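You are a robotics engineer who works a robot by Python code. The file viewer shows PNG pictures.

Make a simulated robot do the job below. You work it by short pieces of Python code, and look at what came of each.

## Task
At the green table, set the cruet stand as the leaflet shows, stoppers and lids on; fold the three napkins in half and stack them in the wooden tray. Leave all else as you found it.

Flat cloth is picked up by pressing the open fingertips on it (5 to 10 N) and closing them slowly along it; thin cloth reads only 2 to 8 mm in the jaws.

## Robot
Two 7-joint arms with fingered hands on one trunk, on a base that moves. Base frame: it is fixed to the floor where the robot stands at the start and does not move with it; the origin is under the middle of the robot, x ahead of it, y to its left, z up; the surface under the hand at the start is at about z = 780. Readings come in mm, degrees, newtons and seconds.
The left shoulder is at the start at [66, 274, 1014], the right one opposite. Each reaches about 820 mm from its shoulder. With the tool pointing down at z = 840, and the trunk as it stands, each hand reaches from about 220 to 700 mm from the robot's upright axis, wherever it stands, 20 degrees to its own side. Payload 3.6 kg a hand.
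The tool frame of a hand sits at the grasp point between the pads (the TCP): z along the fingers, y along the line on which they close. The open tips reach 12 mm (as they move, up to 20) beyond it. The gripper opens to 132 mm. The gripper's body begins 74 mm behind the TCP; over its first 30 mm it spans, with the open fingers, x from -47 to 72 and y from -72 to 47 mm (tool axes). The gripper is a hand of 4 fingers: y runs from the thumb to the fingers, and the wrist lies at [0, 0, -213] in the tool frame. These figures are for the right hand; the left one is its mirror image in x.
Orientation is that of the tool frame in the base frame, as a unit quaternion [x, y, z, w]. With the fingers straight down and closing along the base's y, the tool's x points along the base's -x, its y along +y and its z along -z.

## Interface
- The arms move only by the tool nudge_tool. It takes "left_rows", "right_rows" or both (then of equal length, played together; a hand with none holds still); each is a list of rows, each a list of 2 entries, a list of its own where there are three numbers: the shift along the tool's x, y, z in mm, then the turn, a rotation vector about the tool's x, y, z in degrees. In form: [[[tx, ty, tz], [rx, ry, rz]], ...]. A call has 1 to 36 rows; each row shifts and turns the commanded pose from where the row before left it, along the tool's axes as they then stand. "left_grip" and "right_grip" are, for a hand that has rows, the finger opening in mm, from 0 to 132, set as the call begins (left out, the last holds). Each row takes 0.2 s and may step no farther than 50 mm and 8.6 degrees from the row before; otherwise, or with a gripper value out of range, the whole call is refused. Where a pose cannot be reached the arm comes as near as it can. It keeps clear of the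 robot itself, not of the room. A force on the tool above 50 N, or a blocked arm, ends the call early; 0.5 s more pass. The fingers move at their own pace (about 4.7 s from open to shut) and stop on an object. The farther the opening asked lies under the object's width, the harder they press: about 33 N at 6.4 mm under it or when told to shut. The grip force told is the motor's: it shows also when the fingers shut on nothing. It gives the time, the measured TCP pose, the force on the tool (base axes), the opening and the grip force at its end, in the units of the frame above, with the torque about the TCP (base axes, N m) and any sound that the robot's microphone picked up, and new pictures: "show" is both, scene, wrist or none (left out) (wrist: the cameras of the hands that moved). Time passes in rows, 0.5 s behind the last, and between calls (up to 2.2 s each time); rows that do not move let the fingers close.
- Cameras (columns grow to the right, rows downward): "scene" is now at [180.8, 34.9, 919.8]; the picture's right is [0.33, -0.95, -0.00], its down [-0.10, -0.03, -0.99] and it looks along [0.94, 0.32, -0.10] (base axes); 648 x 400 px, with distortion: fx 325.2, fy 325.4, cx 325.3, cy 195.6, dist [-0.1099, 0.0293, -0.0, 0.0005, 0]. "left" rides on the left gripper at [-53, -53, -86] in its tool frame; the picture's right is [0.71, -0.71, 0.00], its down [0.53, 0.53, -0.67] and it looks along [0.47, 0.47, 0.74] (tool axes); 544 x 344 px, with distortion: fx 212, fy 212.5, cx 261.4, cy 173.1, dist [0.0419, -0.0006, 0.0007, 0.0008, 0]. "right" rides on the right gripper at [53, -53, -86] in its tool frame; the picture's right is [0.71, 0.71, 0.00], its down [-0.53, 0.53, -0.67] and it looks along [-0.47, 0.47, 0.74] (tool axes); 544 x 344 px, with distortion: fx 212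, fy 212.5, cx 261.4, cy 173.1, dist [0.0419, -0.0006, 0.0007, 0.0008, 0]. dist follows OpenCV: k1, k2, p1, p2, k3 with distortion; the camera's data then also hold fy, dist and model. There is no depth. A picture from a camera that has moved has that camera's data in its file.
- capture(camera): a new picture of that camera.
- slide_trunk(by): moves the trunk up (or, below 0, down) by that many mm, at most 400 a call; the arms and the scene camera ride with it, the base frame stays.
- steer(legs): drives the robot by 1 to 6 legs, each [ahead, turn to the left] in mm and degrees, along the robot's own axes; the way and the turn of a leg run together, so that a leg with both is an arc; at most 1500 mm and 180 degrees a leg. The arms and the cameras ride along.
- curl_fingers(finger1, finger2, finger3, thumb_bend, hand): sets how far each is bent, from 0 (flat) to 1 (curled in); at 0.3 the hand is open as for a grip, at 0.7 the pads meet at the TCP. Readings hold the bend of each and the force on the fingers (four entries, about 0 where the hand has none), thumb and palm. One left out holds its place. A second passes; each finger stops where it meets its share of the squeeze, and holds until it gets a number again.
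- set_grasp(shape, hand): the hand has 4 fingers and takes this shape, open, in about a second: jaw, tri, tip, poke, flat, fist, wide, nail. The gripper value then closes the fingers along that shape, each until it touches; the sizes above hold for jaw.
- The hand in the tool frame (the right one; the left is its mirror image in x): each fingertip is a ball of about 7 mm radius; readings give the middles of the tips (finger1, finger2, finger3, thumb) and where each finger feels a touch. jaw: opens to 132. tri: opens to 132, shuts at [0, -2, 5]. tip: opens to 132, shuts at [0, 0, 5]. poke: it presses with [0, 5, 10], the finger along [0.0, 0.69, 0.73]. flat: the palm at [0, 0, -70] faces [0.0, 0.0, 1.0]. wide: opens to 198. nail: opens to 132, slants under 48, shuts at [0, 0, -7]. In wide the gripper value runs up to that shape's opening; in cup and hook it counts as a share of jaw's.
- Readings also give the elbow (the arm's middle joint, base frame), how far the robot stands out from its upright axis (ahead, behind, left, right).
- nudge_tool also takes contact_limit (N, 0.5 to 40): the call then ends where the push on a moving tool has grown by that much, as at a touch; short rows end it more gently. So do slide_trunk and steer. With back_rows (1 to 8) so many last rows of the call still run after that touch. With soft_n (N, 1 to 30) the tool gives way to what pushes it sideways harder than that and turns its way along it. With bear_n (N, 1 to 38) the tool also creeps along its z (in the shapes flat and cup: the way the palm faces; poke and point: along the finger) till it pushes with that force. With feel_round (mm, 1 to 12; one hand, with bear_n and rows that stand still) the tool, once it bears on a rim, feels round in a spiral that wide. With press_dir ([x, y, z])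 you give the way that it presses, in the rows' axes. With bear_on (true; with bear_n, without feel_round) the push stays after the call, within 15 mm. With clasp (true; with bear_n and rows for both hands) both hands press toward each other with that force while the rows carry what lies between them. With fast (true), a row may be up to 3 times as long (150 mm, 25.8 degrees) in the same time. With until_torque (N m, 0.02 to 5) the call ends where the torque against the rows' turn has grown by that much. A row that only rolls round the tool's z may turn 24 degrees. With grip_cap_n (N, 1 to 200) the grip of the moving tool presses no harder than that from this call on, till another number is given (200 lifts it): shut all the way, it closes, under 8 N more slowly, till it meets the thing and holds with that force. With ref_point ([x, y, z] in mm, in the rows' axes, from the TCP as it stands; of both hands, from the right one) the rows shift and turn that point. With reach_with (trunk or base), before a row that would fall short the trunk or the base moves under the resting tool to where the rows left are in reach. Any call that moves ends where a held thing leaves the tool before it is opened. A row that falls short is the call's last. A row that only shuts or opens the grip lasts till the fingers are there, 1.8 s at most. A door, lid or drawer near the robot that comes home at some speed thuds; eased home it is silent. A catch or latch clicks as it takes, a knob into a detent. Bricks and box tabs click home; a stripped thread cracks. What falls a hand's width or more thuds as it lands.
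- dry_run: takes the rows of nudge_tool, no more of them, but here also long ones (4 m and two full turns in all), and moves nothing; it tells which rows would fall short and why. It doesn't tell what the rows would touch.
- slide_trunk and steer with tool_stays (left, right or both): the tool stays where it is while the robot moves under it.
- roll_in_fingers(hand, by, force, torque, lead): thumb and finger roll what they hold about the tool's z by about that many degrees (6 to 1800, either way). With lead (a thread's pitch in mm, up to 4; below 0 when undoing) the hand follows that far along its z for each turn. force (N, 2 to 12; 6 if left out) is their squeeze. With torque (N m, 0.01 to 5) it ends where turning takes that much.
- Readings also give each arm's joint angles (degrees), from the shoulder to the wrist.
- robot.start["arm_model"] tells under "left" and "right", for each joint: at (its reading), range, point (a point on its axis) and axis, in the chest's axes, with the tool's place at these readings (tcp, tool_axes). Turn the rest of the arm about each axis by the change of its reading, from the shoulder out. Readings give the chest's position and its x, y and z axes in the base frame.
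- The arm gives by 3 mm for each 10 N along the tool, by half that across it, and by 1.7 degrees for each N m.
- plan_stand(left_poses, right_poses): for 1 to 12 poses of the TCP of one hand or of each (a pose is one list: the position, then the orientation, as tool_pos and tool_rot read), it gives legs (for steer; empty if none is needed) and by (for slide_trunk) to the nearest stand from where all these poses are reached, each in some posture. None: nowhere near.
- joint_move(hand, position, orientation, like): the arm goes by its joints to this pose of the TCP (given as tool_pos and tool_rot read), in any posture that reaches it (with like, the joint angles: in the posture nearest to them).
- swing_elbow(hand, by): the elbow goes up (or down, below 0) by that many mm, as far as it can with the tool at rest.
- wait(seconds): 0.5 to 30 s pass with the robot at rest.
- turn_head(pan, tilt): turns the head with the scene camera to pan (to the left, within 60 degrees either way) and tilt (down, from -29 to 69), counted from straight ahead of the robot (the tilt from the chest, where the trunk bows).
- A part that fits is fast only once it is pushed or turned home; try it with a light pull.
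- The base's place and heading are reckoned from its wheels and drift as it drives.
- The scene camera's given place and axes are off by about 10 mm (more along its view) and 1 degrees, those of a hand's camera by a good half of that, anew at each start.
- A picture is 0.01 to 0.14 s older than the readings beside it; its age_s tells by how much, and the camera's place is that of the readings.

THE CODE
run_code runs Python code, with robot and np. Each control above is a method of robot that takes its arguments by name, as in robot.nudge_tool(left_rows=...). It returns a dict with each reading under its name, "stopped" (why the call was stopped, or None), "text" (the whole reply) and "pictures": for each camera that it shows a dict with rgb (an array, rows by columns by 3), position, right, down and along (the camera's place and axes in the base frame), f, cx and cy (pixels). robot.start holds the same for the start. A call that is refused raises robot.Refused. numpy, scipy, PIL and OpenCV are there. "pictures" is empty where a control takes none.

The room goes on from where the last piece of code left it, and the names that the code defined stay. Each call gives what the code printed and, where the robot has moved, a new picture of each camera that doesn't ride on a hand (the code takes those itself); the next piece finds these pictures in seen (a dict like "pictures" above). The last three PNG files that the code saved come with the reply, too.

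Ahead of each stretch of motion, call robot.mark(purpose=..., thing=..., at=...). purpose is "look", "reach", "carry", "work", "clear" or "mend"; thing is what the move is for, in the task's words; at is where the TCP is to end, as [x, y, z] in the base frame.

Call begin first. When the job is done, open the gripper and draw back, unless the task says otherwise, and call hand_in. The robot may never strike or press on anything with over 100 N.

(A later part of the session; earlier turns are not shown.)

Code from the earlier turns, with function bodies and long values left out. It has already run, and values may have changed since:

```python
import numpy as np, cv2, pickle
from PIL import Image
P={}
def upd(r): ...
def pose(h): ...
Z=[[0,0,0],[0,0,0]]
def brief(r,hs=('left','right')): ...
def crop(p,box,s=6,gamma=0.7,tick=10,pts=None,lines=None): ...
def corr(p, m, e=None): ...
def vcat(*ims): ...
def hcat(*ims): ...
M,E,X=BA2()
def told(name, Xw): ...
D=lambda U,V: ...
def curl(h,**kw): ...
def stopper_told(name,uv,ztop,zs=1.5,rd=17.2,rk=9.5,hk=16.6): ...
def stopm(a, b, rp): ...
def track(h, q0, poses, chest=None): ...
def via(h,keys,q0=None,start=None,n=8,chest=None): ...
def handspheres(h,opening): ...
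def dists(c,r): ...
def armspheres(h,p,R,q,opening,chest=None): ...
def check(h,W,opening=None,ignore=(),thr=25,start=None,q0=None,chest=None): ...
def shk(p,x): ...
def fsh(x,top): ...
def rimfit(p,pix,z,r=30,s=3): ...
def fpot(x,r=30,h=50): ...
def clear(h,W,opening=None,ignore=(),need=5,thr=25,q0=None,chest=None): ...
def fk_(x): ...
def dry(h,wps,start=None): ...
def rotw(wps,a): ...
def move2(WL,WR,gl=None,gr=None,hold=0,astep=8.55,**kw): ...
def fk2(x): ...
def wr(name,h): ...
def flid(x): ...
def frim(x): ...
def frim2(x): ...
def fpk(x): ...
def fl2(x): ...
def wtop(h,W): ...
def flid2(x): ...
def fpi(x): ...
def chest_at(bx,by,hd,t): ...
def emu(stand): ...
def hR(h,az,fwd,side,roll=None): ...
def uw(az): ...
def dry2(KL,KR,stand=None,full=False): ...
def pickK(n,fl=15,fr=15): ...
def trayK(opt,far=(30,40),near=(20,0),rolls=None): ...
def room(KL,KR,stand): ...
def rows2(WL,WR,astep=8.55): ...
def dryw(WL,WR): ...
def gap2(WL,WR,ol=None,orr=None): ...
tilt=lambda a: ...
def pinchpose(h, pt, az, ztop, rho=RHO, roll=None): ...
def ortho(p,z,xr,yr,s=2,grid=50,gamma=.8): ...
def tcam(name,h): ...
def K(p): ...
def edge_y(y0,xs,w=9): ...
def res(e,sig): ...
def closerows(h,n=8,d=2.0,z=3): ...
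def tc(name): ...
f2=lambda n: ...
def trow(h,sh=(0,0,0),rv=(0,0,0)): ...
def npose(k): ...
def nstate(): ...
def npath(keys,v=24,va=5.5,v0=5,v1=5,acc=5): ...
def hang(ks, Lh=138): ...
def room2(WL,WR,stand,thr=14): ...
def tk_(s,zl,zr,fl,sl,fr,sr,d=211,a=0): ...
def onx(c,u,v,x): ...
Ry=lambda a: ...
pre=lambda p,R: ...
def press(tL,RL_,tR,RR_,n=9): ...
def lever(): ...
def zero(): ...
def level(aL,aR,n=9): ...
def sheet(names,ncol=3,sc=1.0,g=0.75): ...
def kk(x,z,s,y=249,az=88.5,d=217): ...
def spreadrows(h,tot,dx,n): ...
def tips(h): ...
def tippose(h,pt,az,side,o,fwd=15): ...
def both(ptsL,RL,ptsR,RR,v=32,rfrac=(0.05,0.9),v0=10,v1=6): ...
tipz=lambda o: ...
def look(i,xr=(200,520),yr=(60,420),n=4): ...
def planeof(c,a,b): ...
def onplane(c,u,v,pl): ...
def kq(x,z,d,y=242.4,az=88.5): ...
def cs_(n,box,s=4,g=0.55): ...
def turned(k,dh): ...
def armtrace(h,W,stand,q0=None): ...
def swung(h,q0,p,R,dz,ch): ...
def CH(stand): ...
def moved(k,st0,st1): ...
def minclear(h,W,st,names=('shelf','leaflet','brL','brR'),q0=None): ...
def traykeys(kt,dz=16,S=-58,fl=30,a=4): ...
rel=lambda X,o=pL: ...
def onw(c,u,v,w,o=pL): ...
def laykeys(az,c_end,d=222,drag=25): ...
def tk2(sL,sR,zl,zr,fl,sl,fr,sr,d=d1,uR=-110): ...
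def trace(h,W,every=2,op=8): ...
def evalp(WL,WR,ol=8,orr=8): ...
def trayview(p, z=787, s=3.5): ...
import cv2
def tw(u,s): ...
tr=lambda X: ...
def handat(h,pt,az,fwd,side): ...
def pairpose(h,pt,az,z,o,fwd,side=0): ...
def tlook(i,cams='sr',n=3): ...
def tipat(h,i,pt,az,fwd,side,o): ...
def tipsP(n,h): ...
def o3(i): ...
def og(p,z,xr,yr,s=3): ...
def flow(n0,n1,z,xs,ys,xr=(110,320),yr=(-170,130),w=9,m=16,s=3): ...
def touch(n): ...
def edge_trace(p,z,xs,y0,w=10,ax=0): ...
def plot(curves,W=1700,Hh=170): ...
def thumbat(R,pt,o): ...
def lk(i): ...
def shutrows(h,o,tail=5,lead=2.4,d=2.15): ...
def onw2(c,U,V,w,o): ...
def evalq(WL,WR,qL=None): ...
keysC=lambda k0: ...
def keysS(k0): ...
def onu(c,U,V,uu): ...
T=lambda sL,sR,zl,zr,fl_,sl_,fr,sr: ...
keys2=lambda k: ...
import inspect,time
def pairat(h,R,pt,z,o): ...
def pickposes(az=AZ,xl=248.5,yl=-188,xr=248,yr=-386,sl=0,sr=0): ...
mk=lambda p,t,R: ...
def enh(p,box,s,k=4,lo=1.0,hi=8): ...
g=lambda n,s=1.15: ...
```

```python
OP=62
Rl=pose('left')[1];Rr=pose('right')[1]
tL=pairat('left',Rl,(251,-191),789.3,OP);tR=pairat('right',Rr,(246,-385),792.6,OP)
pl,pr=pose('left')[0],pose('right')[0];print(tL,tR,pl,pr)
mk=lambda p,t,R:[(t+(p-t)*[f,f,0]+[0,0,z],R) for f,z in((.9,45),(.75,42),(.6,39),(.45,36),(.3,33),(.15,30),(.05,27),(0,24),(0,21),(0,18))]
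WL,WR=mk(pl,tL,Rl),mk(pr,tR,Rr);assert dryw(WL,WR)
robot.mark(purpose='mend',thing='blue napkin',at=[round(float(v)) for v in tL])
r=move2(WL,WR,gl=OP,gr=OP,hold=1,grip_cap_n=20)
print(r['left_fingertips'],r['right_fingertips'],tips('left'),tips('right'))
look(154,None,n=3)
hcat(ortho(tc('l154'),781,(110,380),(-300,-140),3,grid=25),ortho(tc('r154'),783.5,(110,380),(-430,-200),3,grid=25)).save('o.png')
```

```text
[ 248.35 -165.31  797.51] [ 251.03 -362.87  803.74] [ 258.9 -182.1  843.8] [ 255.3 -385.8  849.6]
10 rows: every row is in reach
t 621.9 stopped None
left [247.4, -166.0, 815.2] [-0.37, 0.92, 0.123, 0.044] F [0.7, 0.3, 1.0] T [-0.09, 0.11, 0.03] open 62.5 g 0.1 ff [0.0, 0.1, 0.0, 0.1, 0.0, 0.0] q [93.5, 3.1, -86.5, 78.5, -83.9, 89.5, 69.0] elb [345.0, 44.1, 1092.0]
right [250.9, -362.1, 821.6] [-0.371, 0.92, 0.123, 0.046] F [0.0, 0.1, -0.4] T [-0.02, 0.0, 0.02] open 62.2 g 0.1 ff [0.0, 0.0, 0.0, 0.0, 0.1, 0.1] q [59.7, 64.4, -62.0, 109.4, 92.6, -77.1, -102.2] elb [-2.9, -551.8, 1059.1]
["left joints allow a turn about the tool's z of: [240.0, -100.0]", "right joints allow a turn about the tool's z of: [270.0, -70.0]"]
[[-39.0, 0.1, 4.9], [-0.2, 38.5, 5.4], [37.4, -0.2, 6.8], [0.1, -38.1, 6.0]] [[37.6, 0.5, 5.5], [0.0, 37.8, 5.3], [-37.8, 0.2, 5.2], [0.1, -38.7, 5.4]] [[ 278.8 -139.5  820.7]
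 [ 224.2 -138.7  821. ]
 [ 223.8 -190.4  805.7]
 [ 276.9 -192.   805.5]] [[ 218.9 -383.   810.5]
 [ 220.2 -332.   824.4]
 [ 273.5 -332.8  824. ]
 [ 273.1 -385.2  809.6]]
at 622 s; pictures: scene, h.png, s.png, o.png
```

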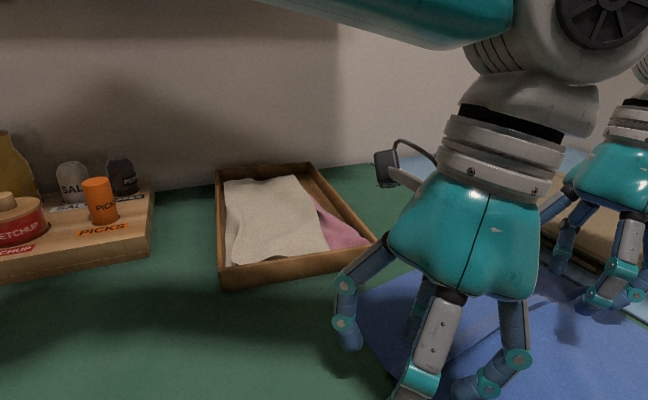

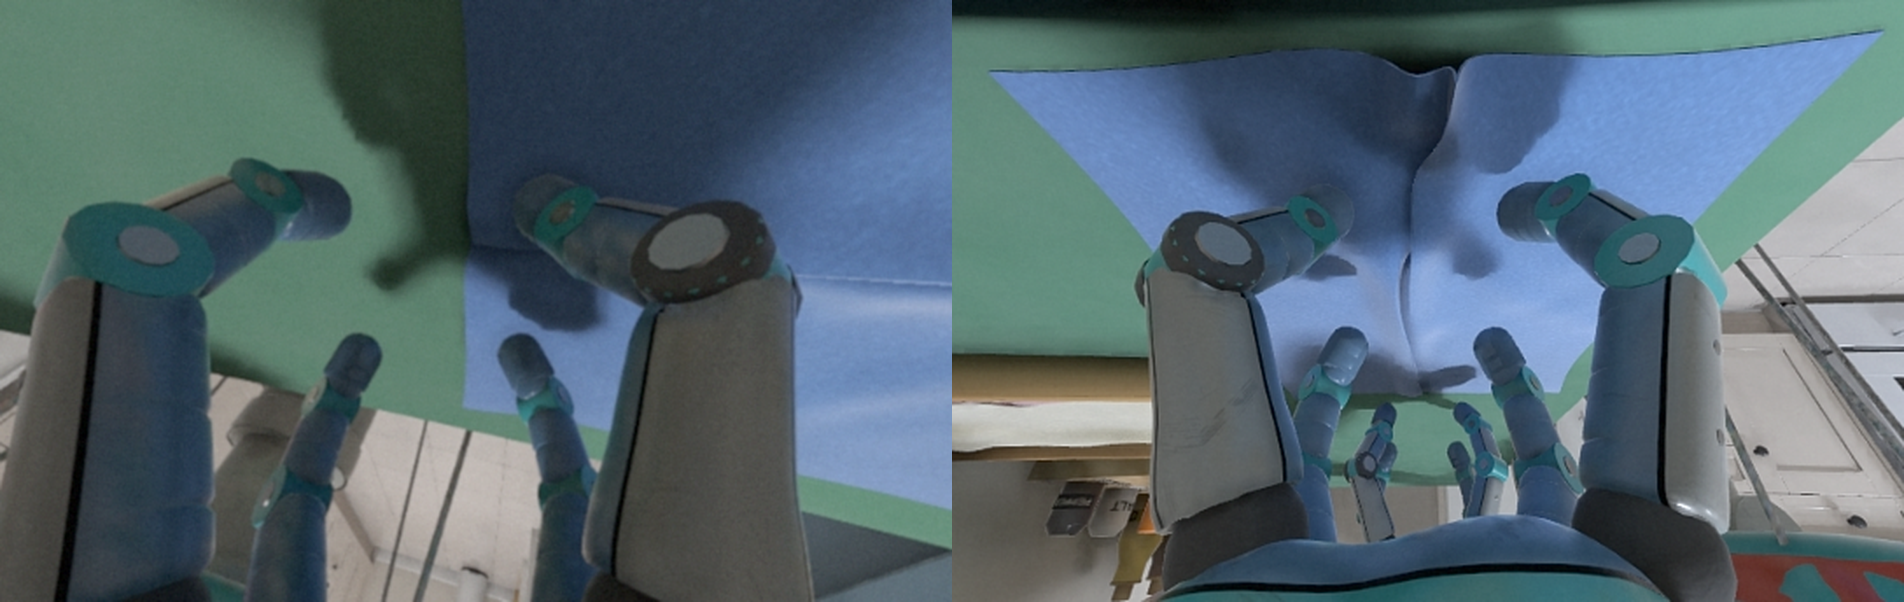

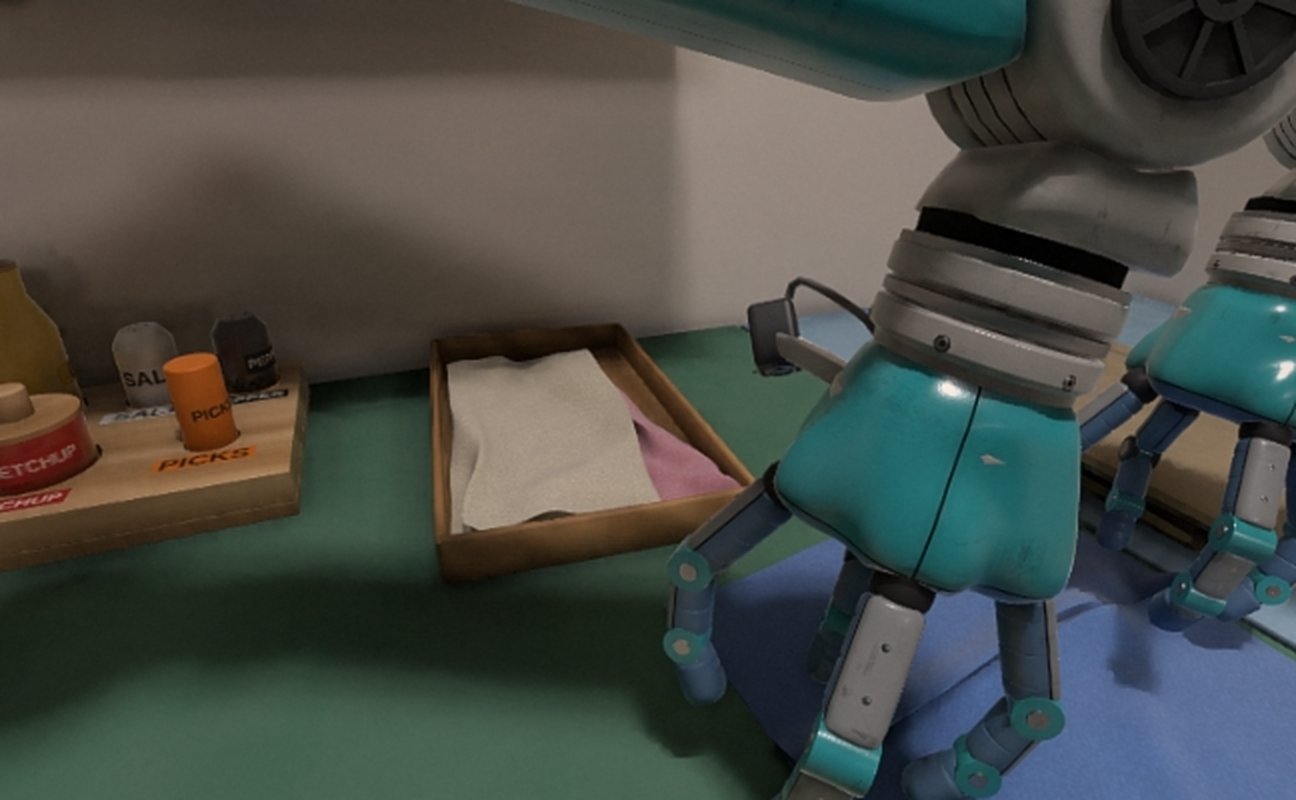

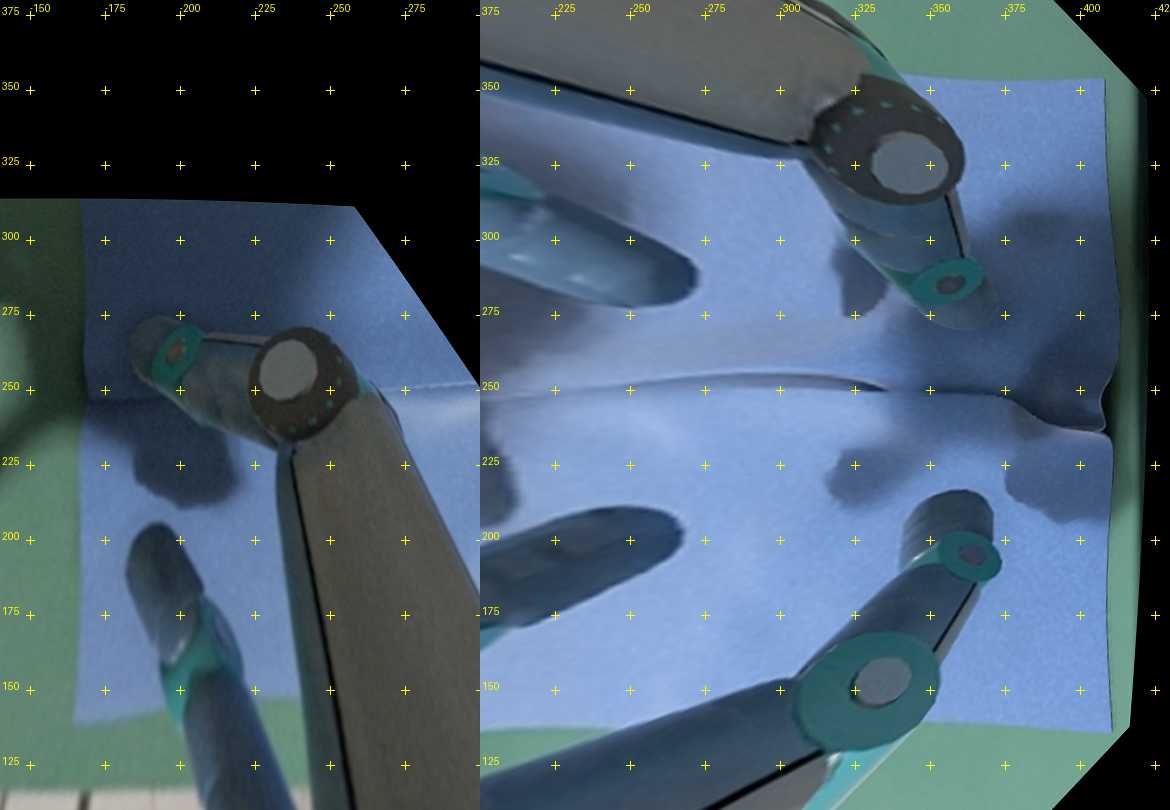

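```python
F0=zero()
rl=[trow('left',sh=(.3,0,-7)),trow('left',sh=(.3,0,-5)),trow('left',sh=(0,0,-3))]+[Z]*4
rr=[trow('right',sh=(0,-.5,-7)),trow('right',sh=(0,-.3,-5)),trow('right',sh=(0,0,-3))]+[Z]*4
r=upd(robot.nudge_tool(left_rows=rl,right_rows=rr,bear_n=7));brief(r);lever();print(r.get('left_touch'),r.get('right_touch'));print(tips('left'),tips('right'))
look(155,None,n=1)
```

```text
t 623.5 stopped None
left [248.5, -165.0, 797.5] [-0.37, 0.92, 0.119, 0.043] F [0.4, -0.4, 7.8] T [-0.28, 0.1, -0.02] open 61.5 g 0.0 ff [0.0, 0.0, 0.5, 0.1, 1.2, 0.1] q [91.9, 2.7, -88.0, 77.8, -85.5, 87.7, 68.5] elb [345.1, 44.1, 1082.2]
right [251.6, -361.9, 803.7] [-0.37, 0.92, 0.117, 0.047] F [-0.8, -0.6, 7.3] T [-0.22, -0.03, -0.02] open 62.5 g 0.1 ff [1.0, 0.1, 0.0, 0.1, 2.9, 0.0] q [58.2, 63.2, -62.9, 108.3, 90.2, -75.7, -102.5] elb [-2.0, -550.0, 1049.9]
["left joints allow a turn about the tool's z of: [240.0, -100.0]", "right joints allow a turn about the tool's z of: [270.0, -60.0]"]
load off the middle toward the far tip, mm (left,right): [2.6 5.8]
[None, None, [37.7, -4.3, 13.4], [4.0, -40.0, 12.0]] [[39.3, -4.2, 12.7], None, None, [3.8, -40.0, 11.7]]
[[ 279.9 -138.5  802.8]
 [ 225.3 -137.7  803. ]
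 [ 224.2 -190.3  789.7]
 [ 277.  -190.3  789. ]] [[ 219.  -384.1  792.9]
 [ 220.9 -331.7  806.1]
 [ 274.2 -332.6  805.9]
 [ 273.8 -385.2  792.2]]
at 624 s; pictures: scene, h.png, s.png
```

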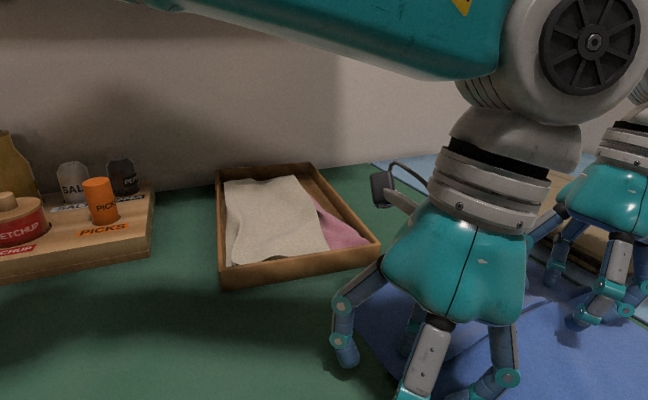

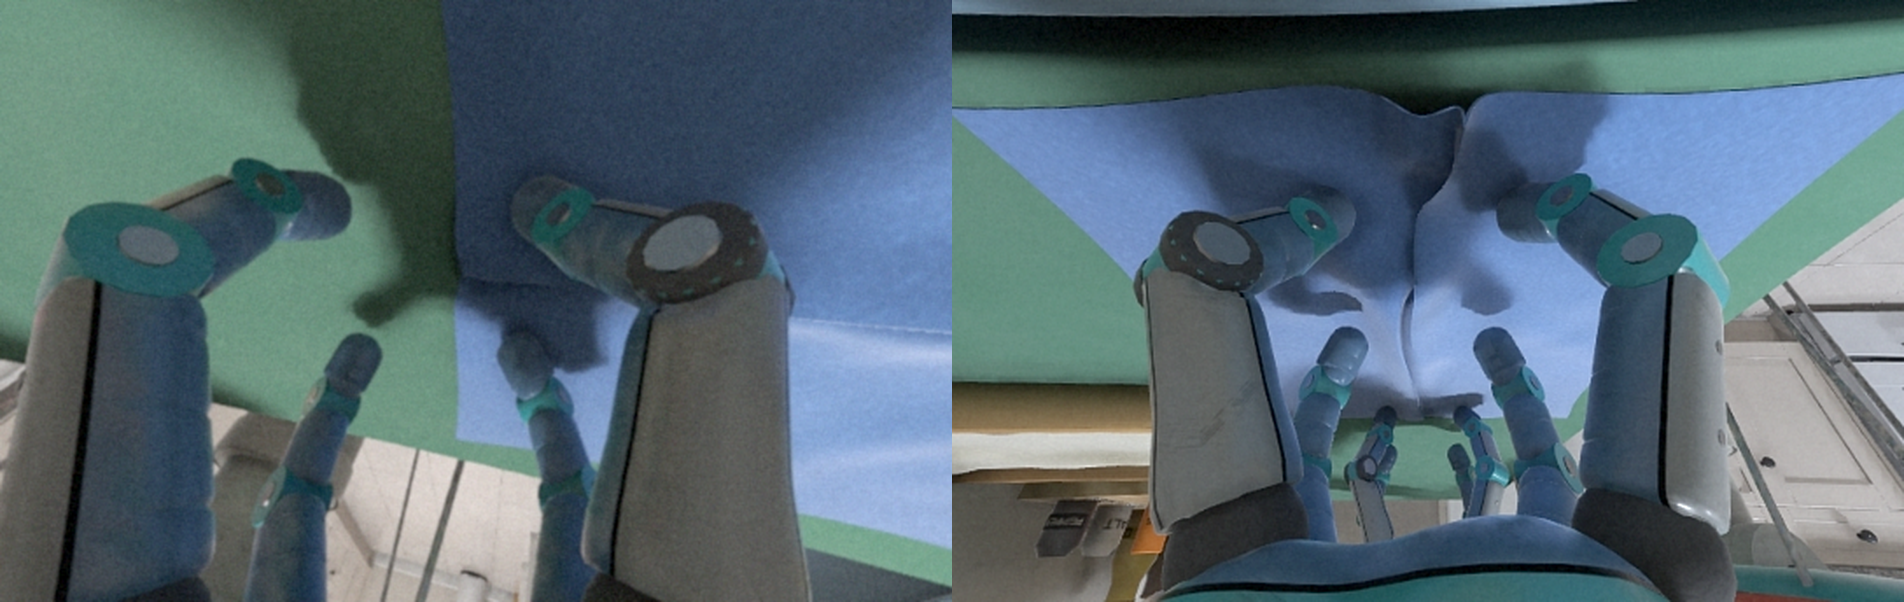

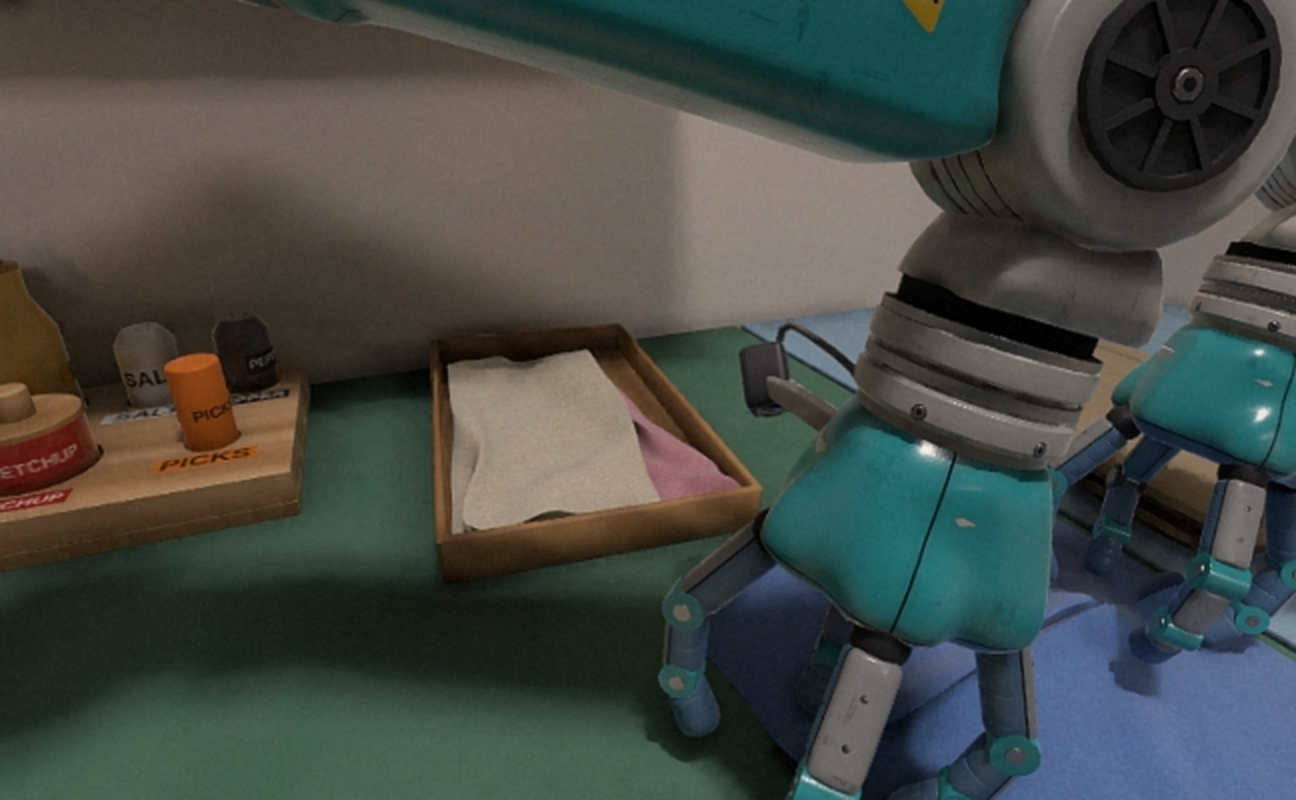

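```python
robot.mark(purpose='work',thing='blue napkin',at=[249,-187,793])
r=upd(robot.nudge_tool(left_rows=shutrows('left',62),right_rows=shutrows('right',62),left_grip=0,right_grip=0,bear_n=7,grip_cap_n=20));brief(r);print(r['left_fingertips'],r['right_fingertips'],tips('left'),tips('right'),r.get('left_touch'),r.get('right_touch'))
look(156,None,n=1)
hcat(ortho(tc('l156'),781,(100,400),(-300,-130),3,grid=25),ortho(tc('r156'),783.5,(100,400),(-440,-140),3,grid=25)).save('o.png')
```

```text
t 627.0 stopped None
left [249.4, -185.7, 793.9] [-0.371, 0.92, 0.123, 0.044] F [0.2, 1.4, 10.1] T [-0.02, 0.07, 0.03] open 2.2 g 20.0 ff [0.1, 0.0, 0.0, 0.0, 0.0, 0.0] q [92.2, -1.8, -87.9, 69.5, -85.0, 88.5, 64.8] elb [328.0, 28.1, 1077.1]
right [251.6, -382.4, 799.7] [-0.371, 0.919, 0.123, 0.048] F [-0.2, 0.6, 6.4] T [0.04, 0.04, -0.01] open 0.0 g 20.0 ff [0.1, 0.0, 0.1, 0.0, 0.1, 0.0] q [57.1, 64.5, -62.3, 105.5, 91.8, -75.4, -107.4] elb [-10.1, -552.9, 1050.1]
["left joints allow a turn about the tool's z of: [230.0, -100.0]", "right joints allow a turn about the tool's z of: [280.0, -60.0]"]
[[-3.6, 0.1, 6.3], [-0.2, 5.2, 9.4], [10.3, 0.2, 4.8], [-1.4, -7.4, 2.9]] [[10.8, -0.2, 4.2], [-0.5, 9.2, 6.5], [-5.5, 0.7, 9.6], [-0.8, -3.5, 5.9]] [[ 255.2 -182.6  792. ]
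 [ 249.1 -180.5  789.4]
 [ 245.1 -192.2  791. ]
 [ 258.8 -190.2  793.4]] [[ 239.4 -386.2  794.4]
 [ 241.1 -371.5  796. ]
 [ 250.5 -373.2  792.3]
 [ 250.1 -380.2  794.2]] None None
at 627 s; pictures: scene, h.png, s.png, o.png
```

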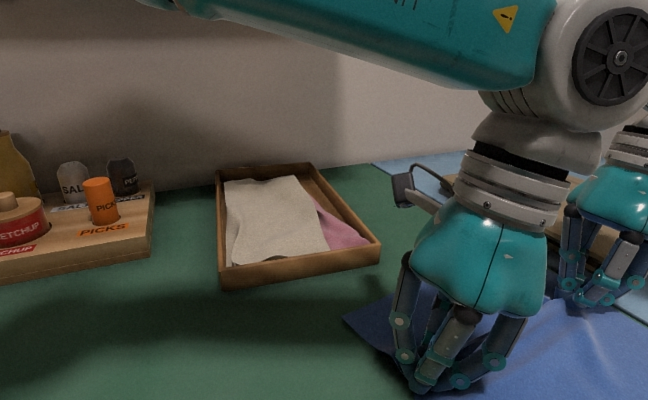

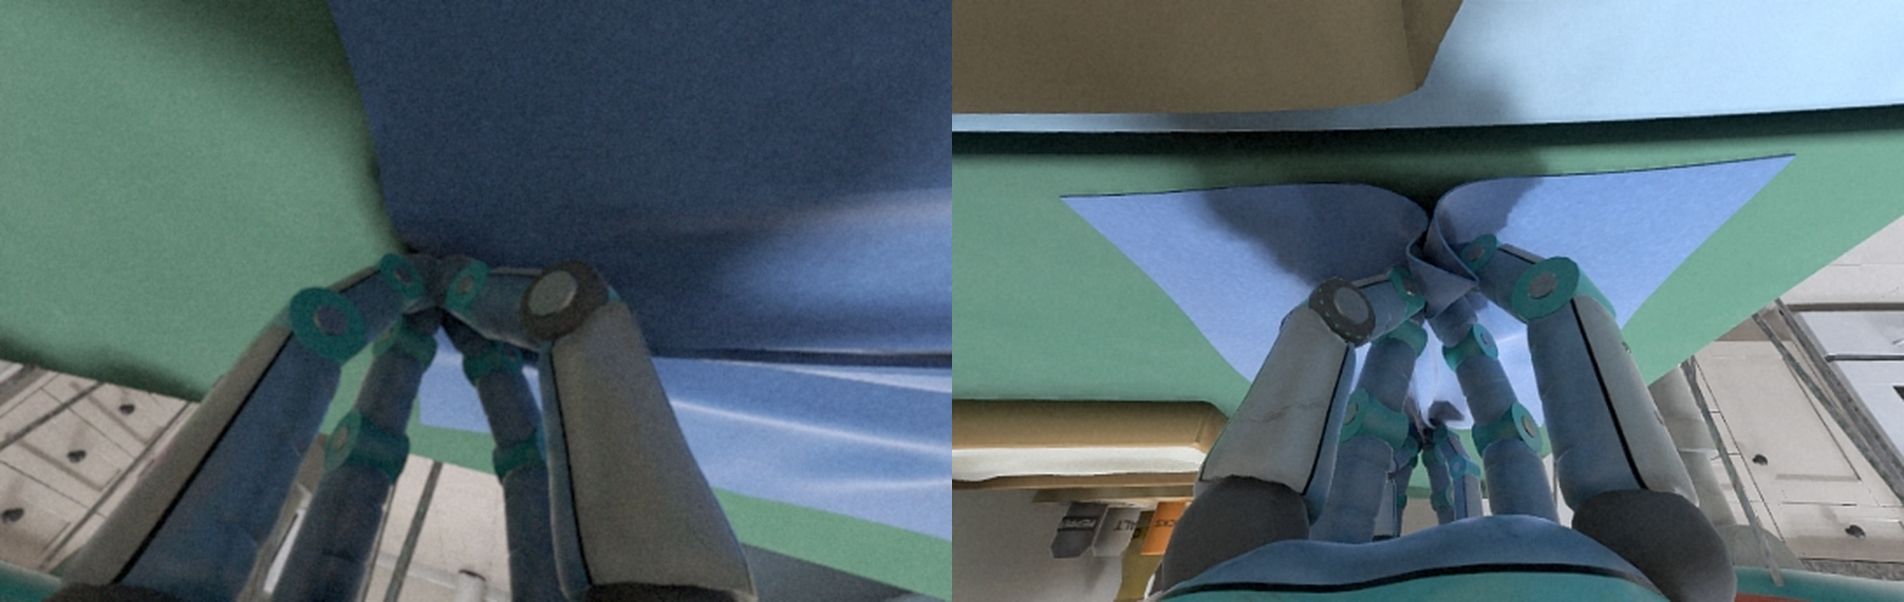

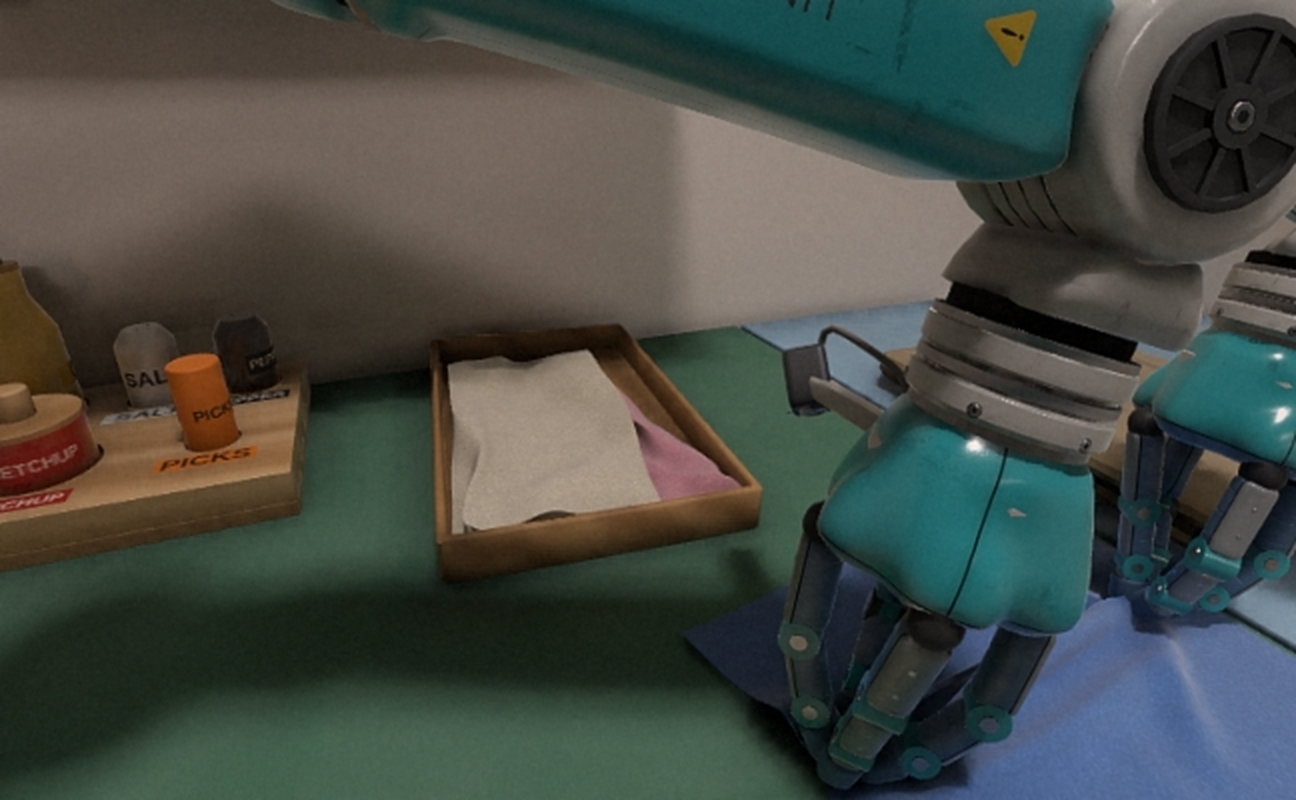

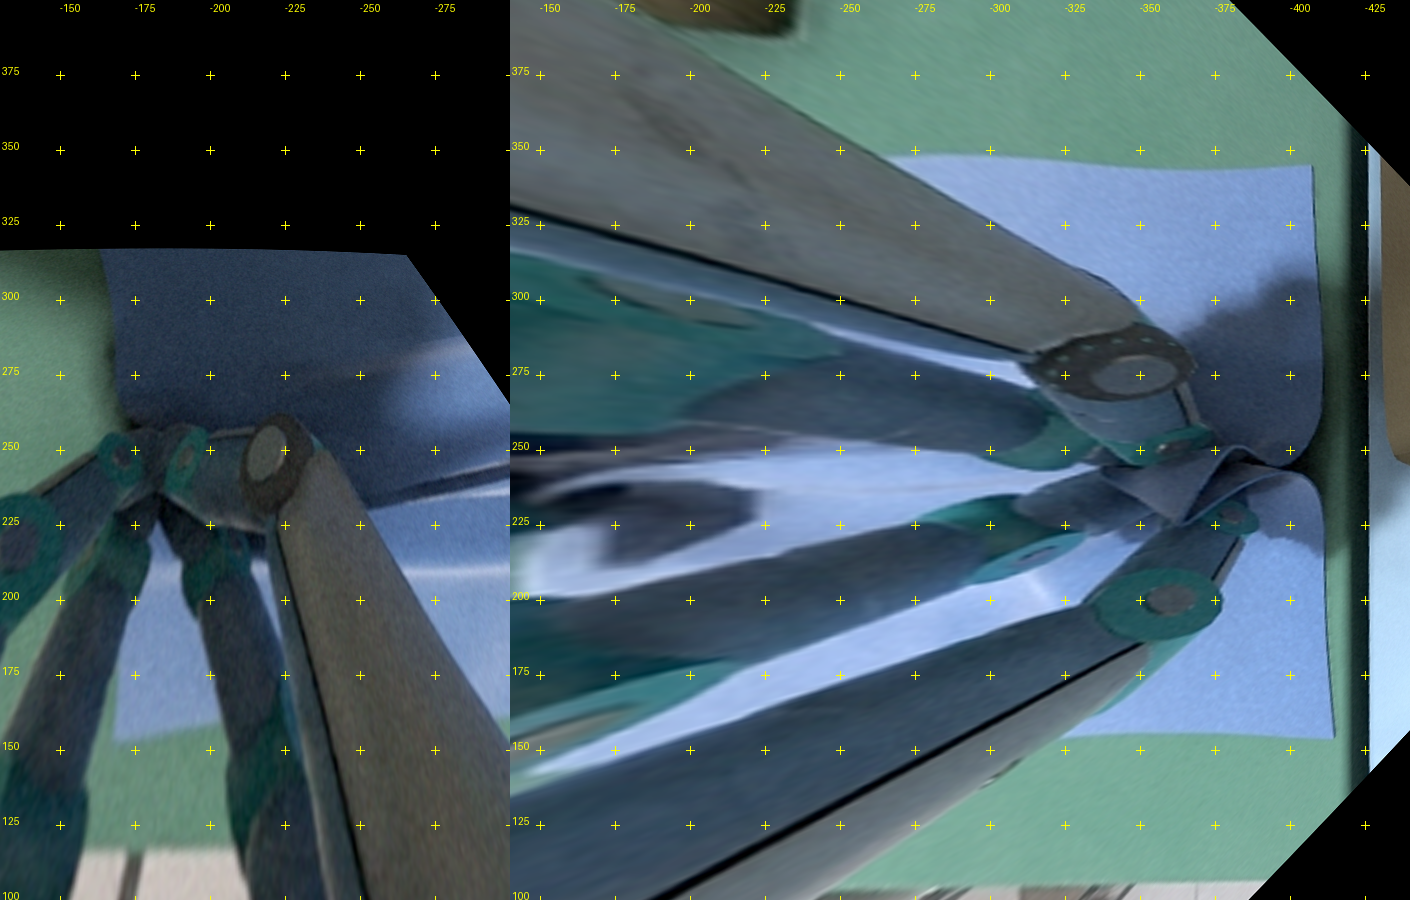

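```python
pl,Rl=pose('left');pr,Rr=pose('right');print(nstate().round(1))
robot.mark(purpose='work',thing='blue napkin',at=[253,-186,836])
zs=[(3,0),(7,0),(13,0),(21,1),(31,2),(42,4)]
WL=[(pl+[d,0,z],Rl) for z,d in zs];WR=[(pr+[d,0,z],Rr) for z,d in zs];assert dryw(WL,WR)
r=move2(WL,WR)
look(157,None,n=1);print(nstate().round(1),r['left_fingertips'],r['right_fingertips'])
```

```text
[ 249.9 -281.5   88.4  193.3  790.6  793.6   15.     1.1   15.2    0.6]
6 rows: every row is in reach
t 628.6 stopped None
left [252.8, -185.7, 833.0] [-0.37, 0.92, 0.122, 0.043] F [1.0, -0.1, 0.6] T [-0.05, 0.16, 0.03] open 1.2 g 9.3 ff [0.1, 0.0, 0.0, 0.1, 0.0, 0.0] q [95.7, 0.7, -84.8, 72.4, -82.4, 91.4, 65.6] elb [334.9, 31.9, 1100.1]
right [255.5, -383.9, 838.7] [-0.371, 0.919, 0.123, 0.047] F [-0.1, 0.6, -0.5] T [-0.05, 0.0, 0.02] open 0.0 g 9.1 ff [0.1, 0.0, 0.1, 0.0, 0.1, 0.1] q [60.3, 66.1, -59.9, 106.8, 95.4, -79.3, -106.1] elb [-8.0, -554.9, 1068.0]
["left joints allow a turn about the tool's z of: [230.0, -100.0]", "right joints allow a turn about the tool's z of: [280.0, -60.0]"]
[ 253.5 -282.2   88.5  194.8  829.7  832.6   14.8    1.1   15.1    0.7] [[-4.4, -0.1, 7.7], [-0.3, 5.2, 10.8], [10.3, 0.2, 6.0], [0.2, -7.3, 3.8]] [[10.9, 0.2, 5.0], [0.2, 9.8, 7.2], [-6.6, 0.2, 9.7], [1.0, -5.5, 5.5]]
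at 630 s; pictures: scene, h.png, s.png
```

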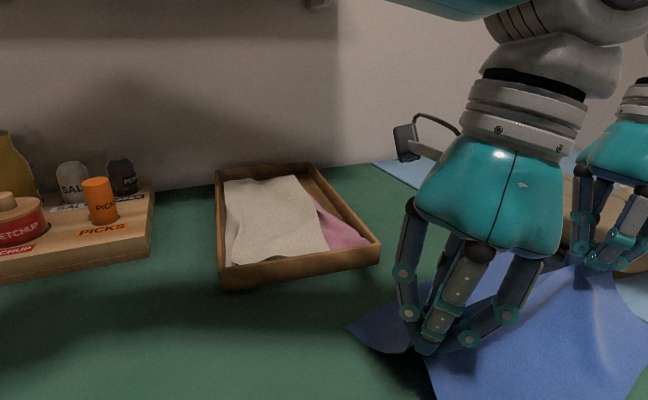

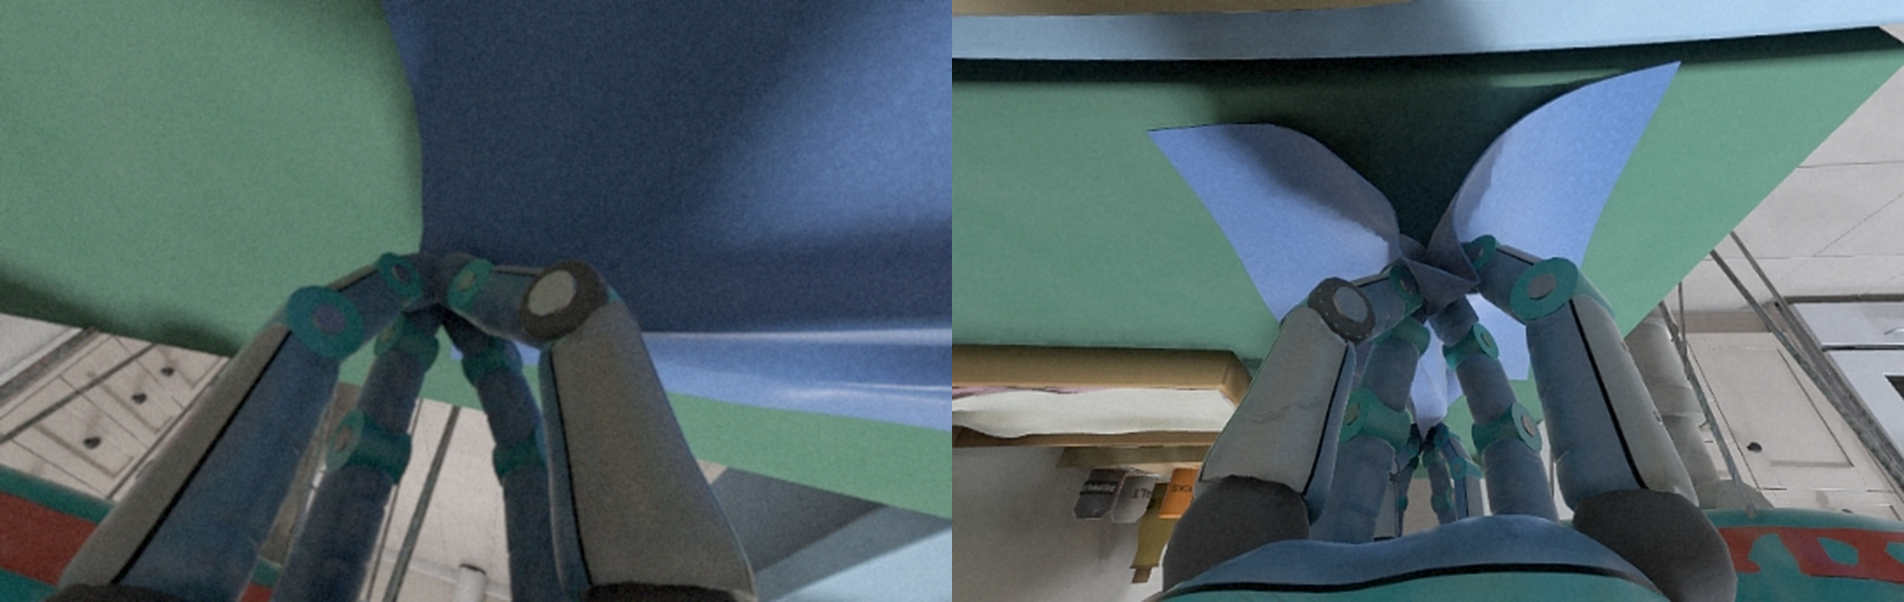

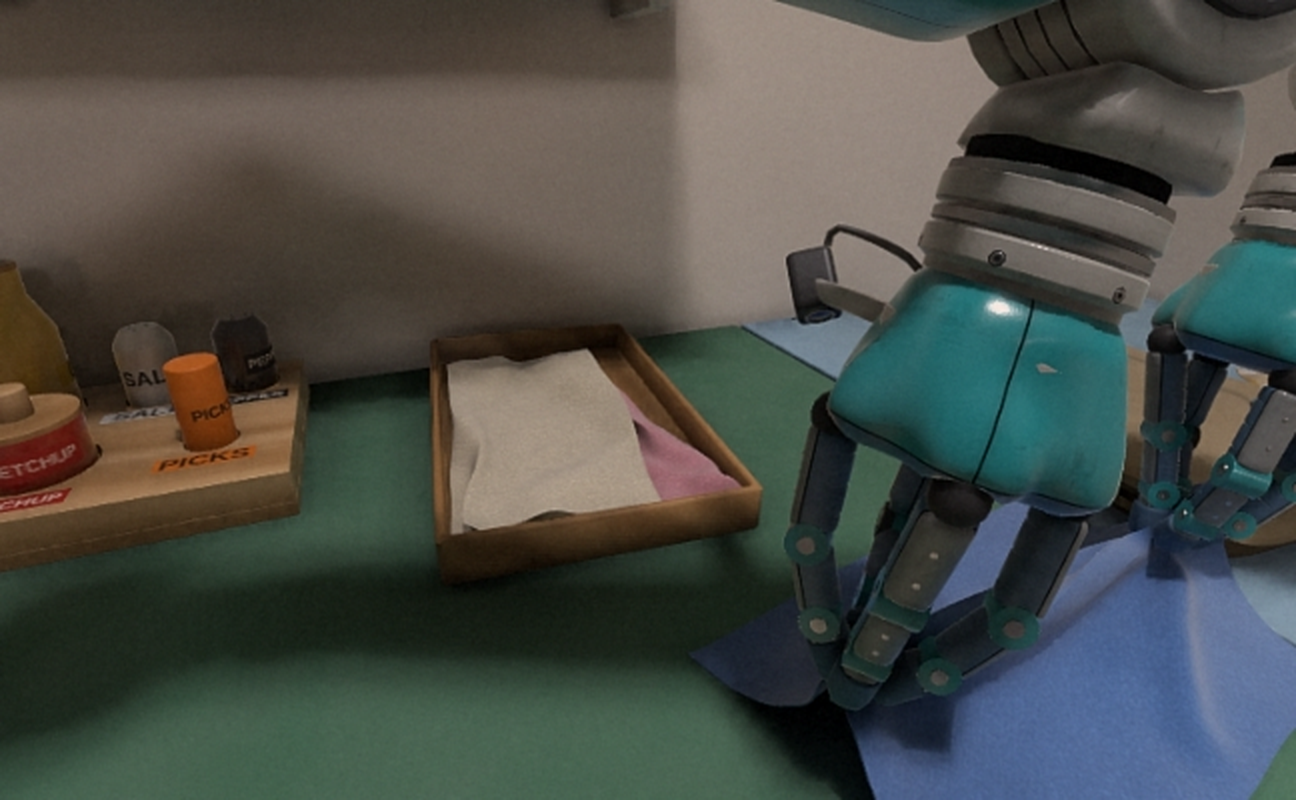

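```python
look(158,None,n=1)
hcat(ortho(tc('l158'),781,(130,380),(-300,-140),2.4,grid=25),ortho(tc('r158'),783.5,(130,380),(-440,-150),2.4,grid=25),ortho(corr(P['s158'],M['scene'],E['s53']),781,(130,380),(-440,-140),2.4,grid=25)).save('o.png')
k0=nstate();d0=194;print(k0.round(1))
keys=[k0,[262,-284,86,d0,868,870,15,0,15,0],[285,-288,78,d0,905,907,16,-4,15,0],[335,-292,58,d0,928,932,19,-14,15,0]]
WL,WR,ks=npath(keys,v=18,va=4,v0=5,v1=4,acc=3)
o,g=evalp(WL,WR);print(len(WL),o,g,hang(ks,110));dryw(WL,WR)
```

```text
[ 253.5 -282.2   88.5  194.8  829.7  832.6   14.8    1.1   15.1    0.7]
15 {'l': ({}, 'err', 0.0, 'j4', 67, 'j6', 91, 98), 'r': ({}, 'err', 0.0, 'j4', 106, 'j6', 79, 83)} (100, 'wrist', 'wrist', 14) {'table2': (20, 5), 'mat': (14, 7), 'tray': (9, 11)}
15 rows: every row is in reach
at 636 s; pictures: scene, h.png, s.png, o.png
```

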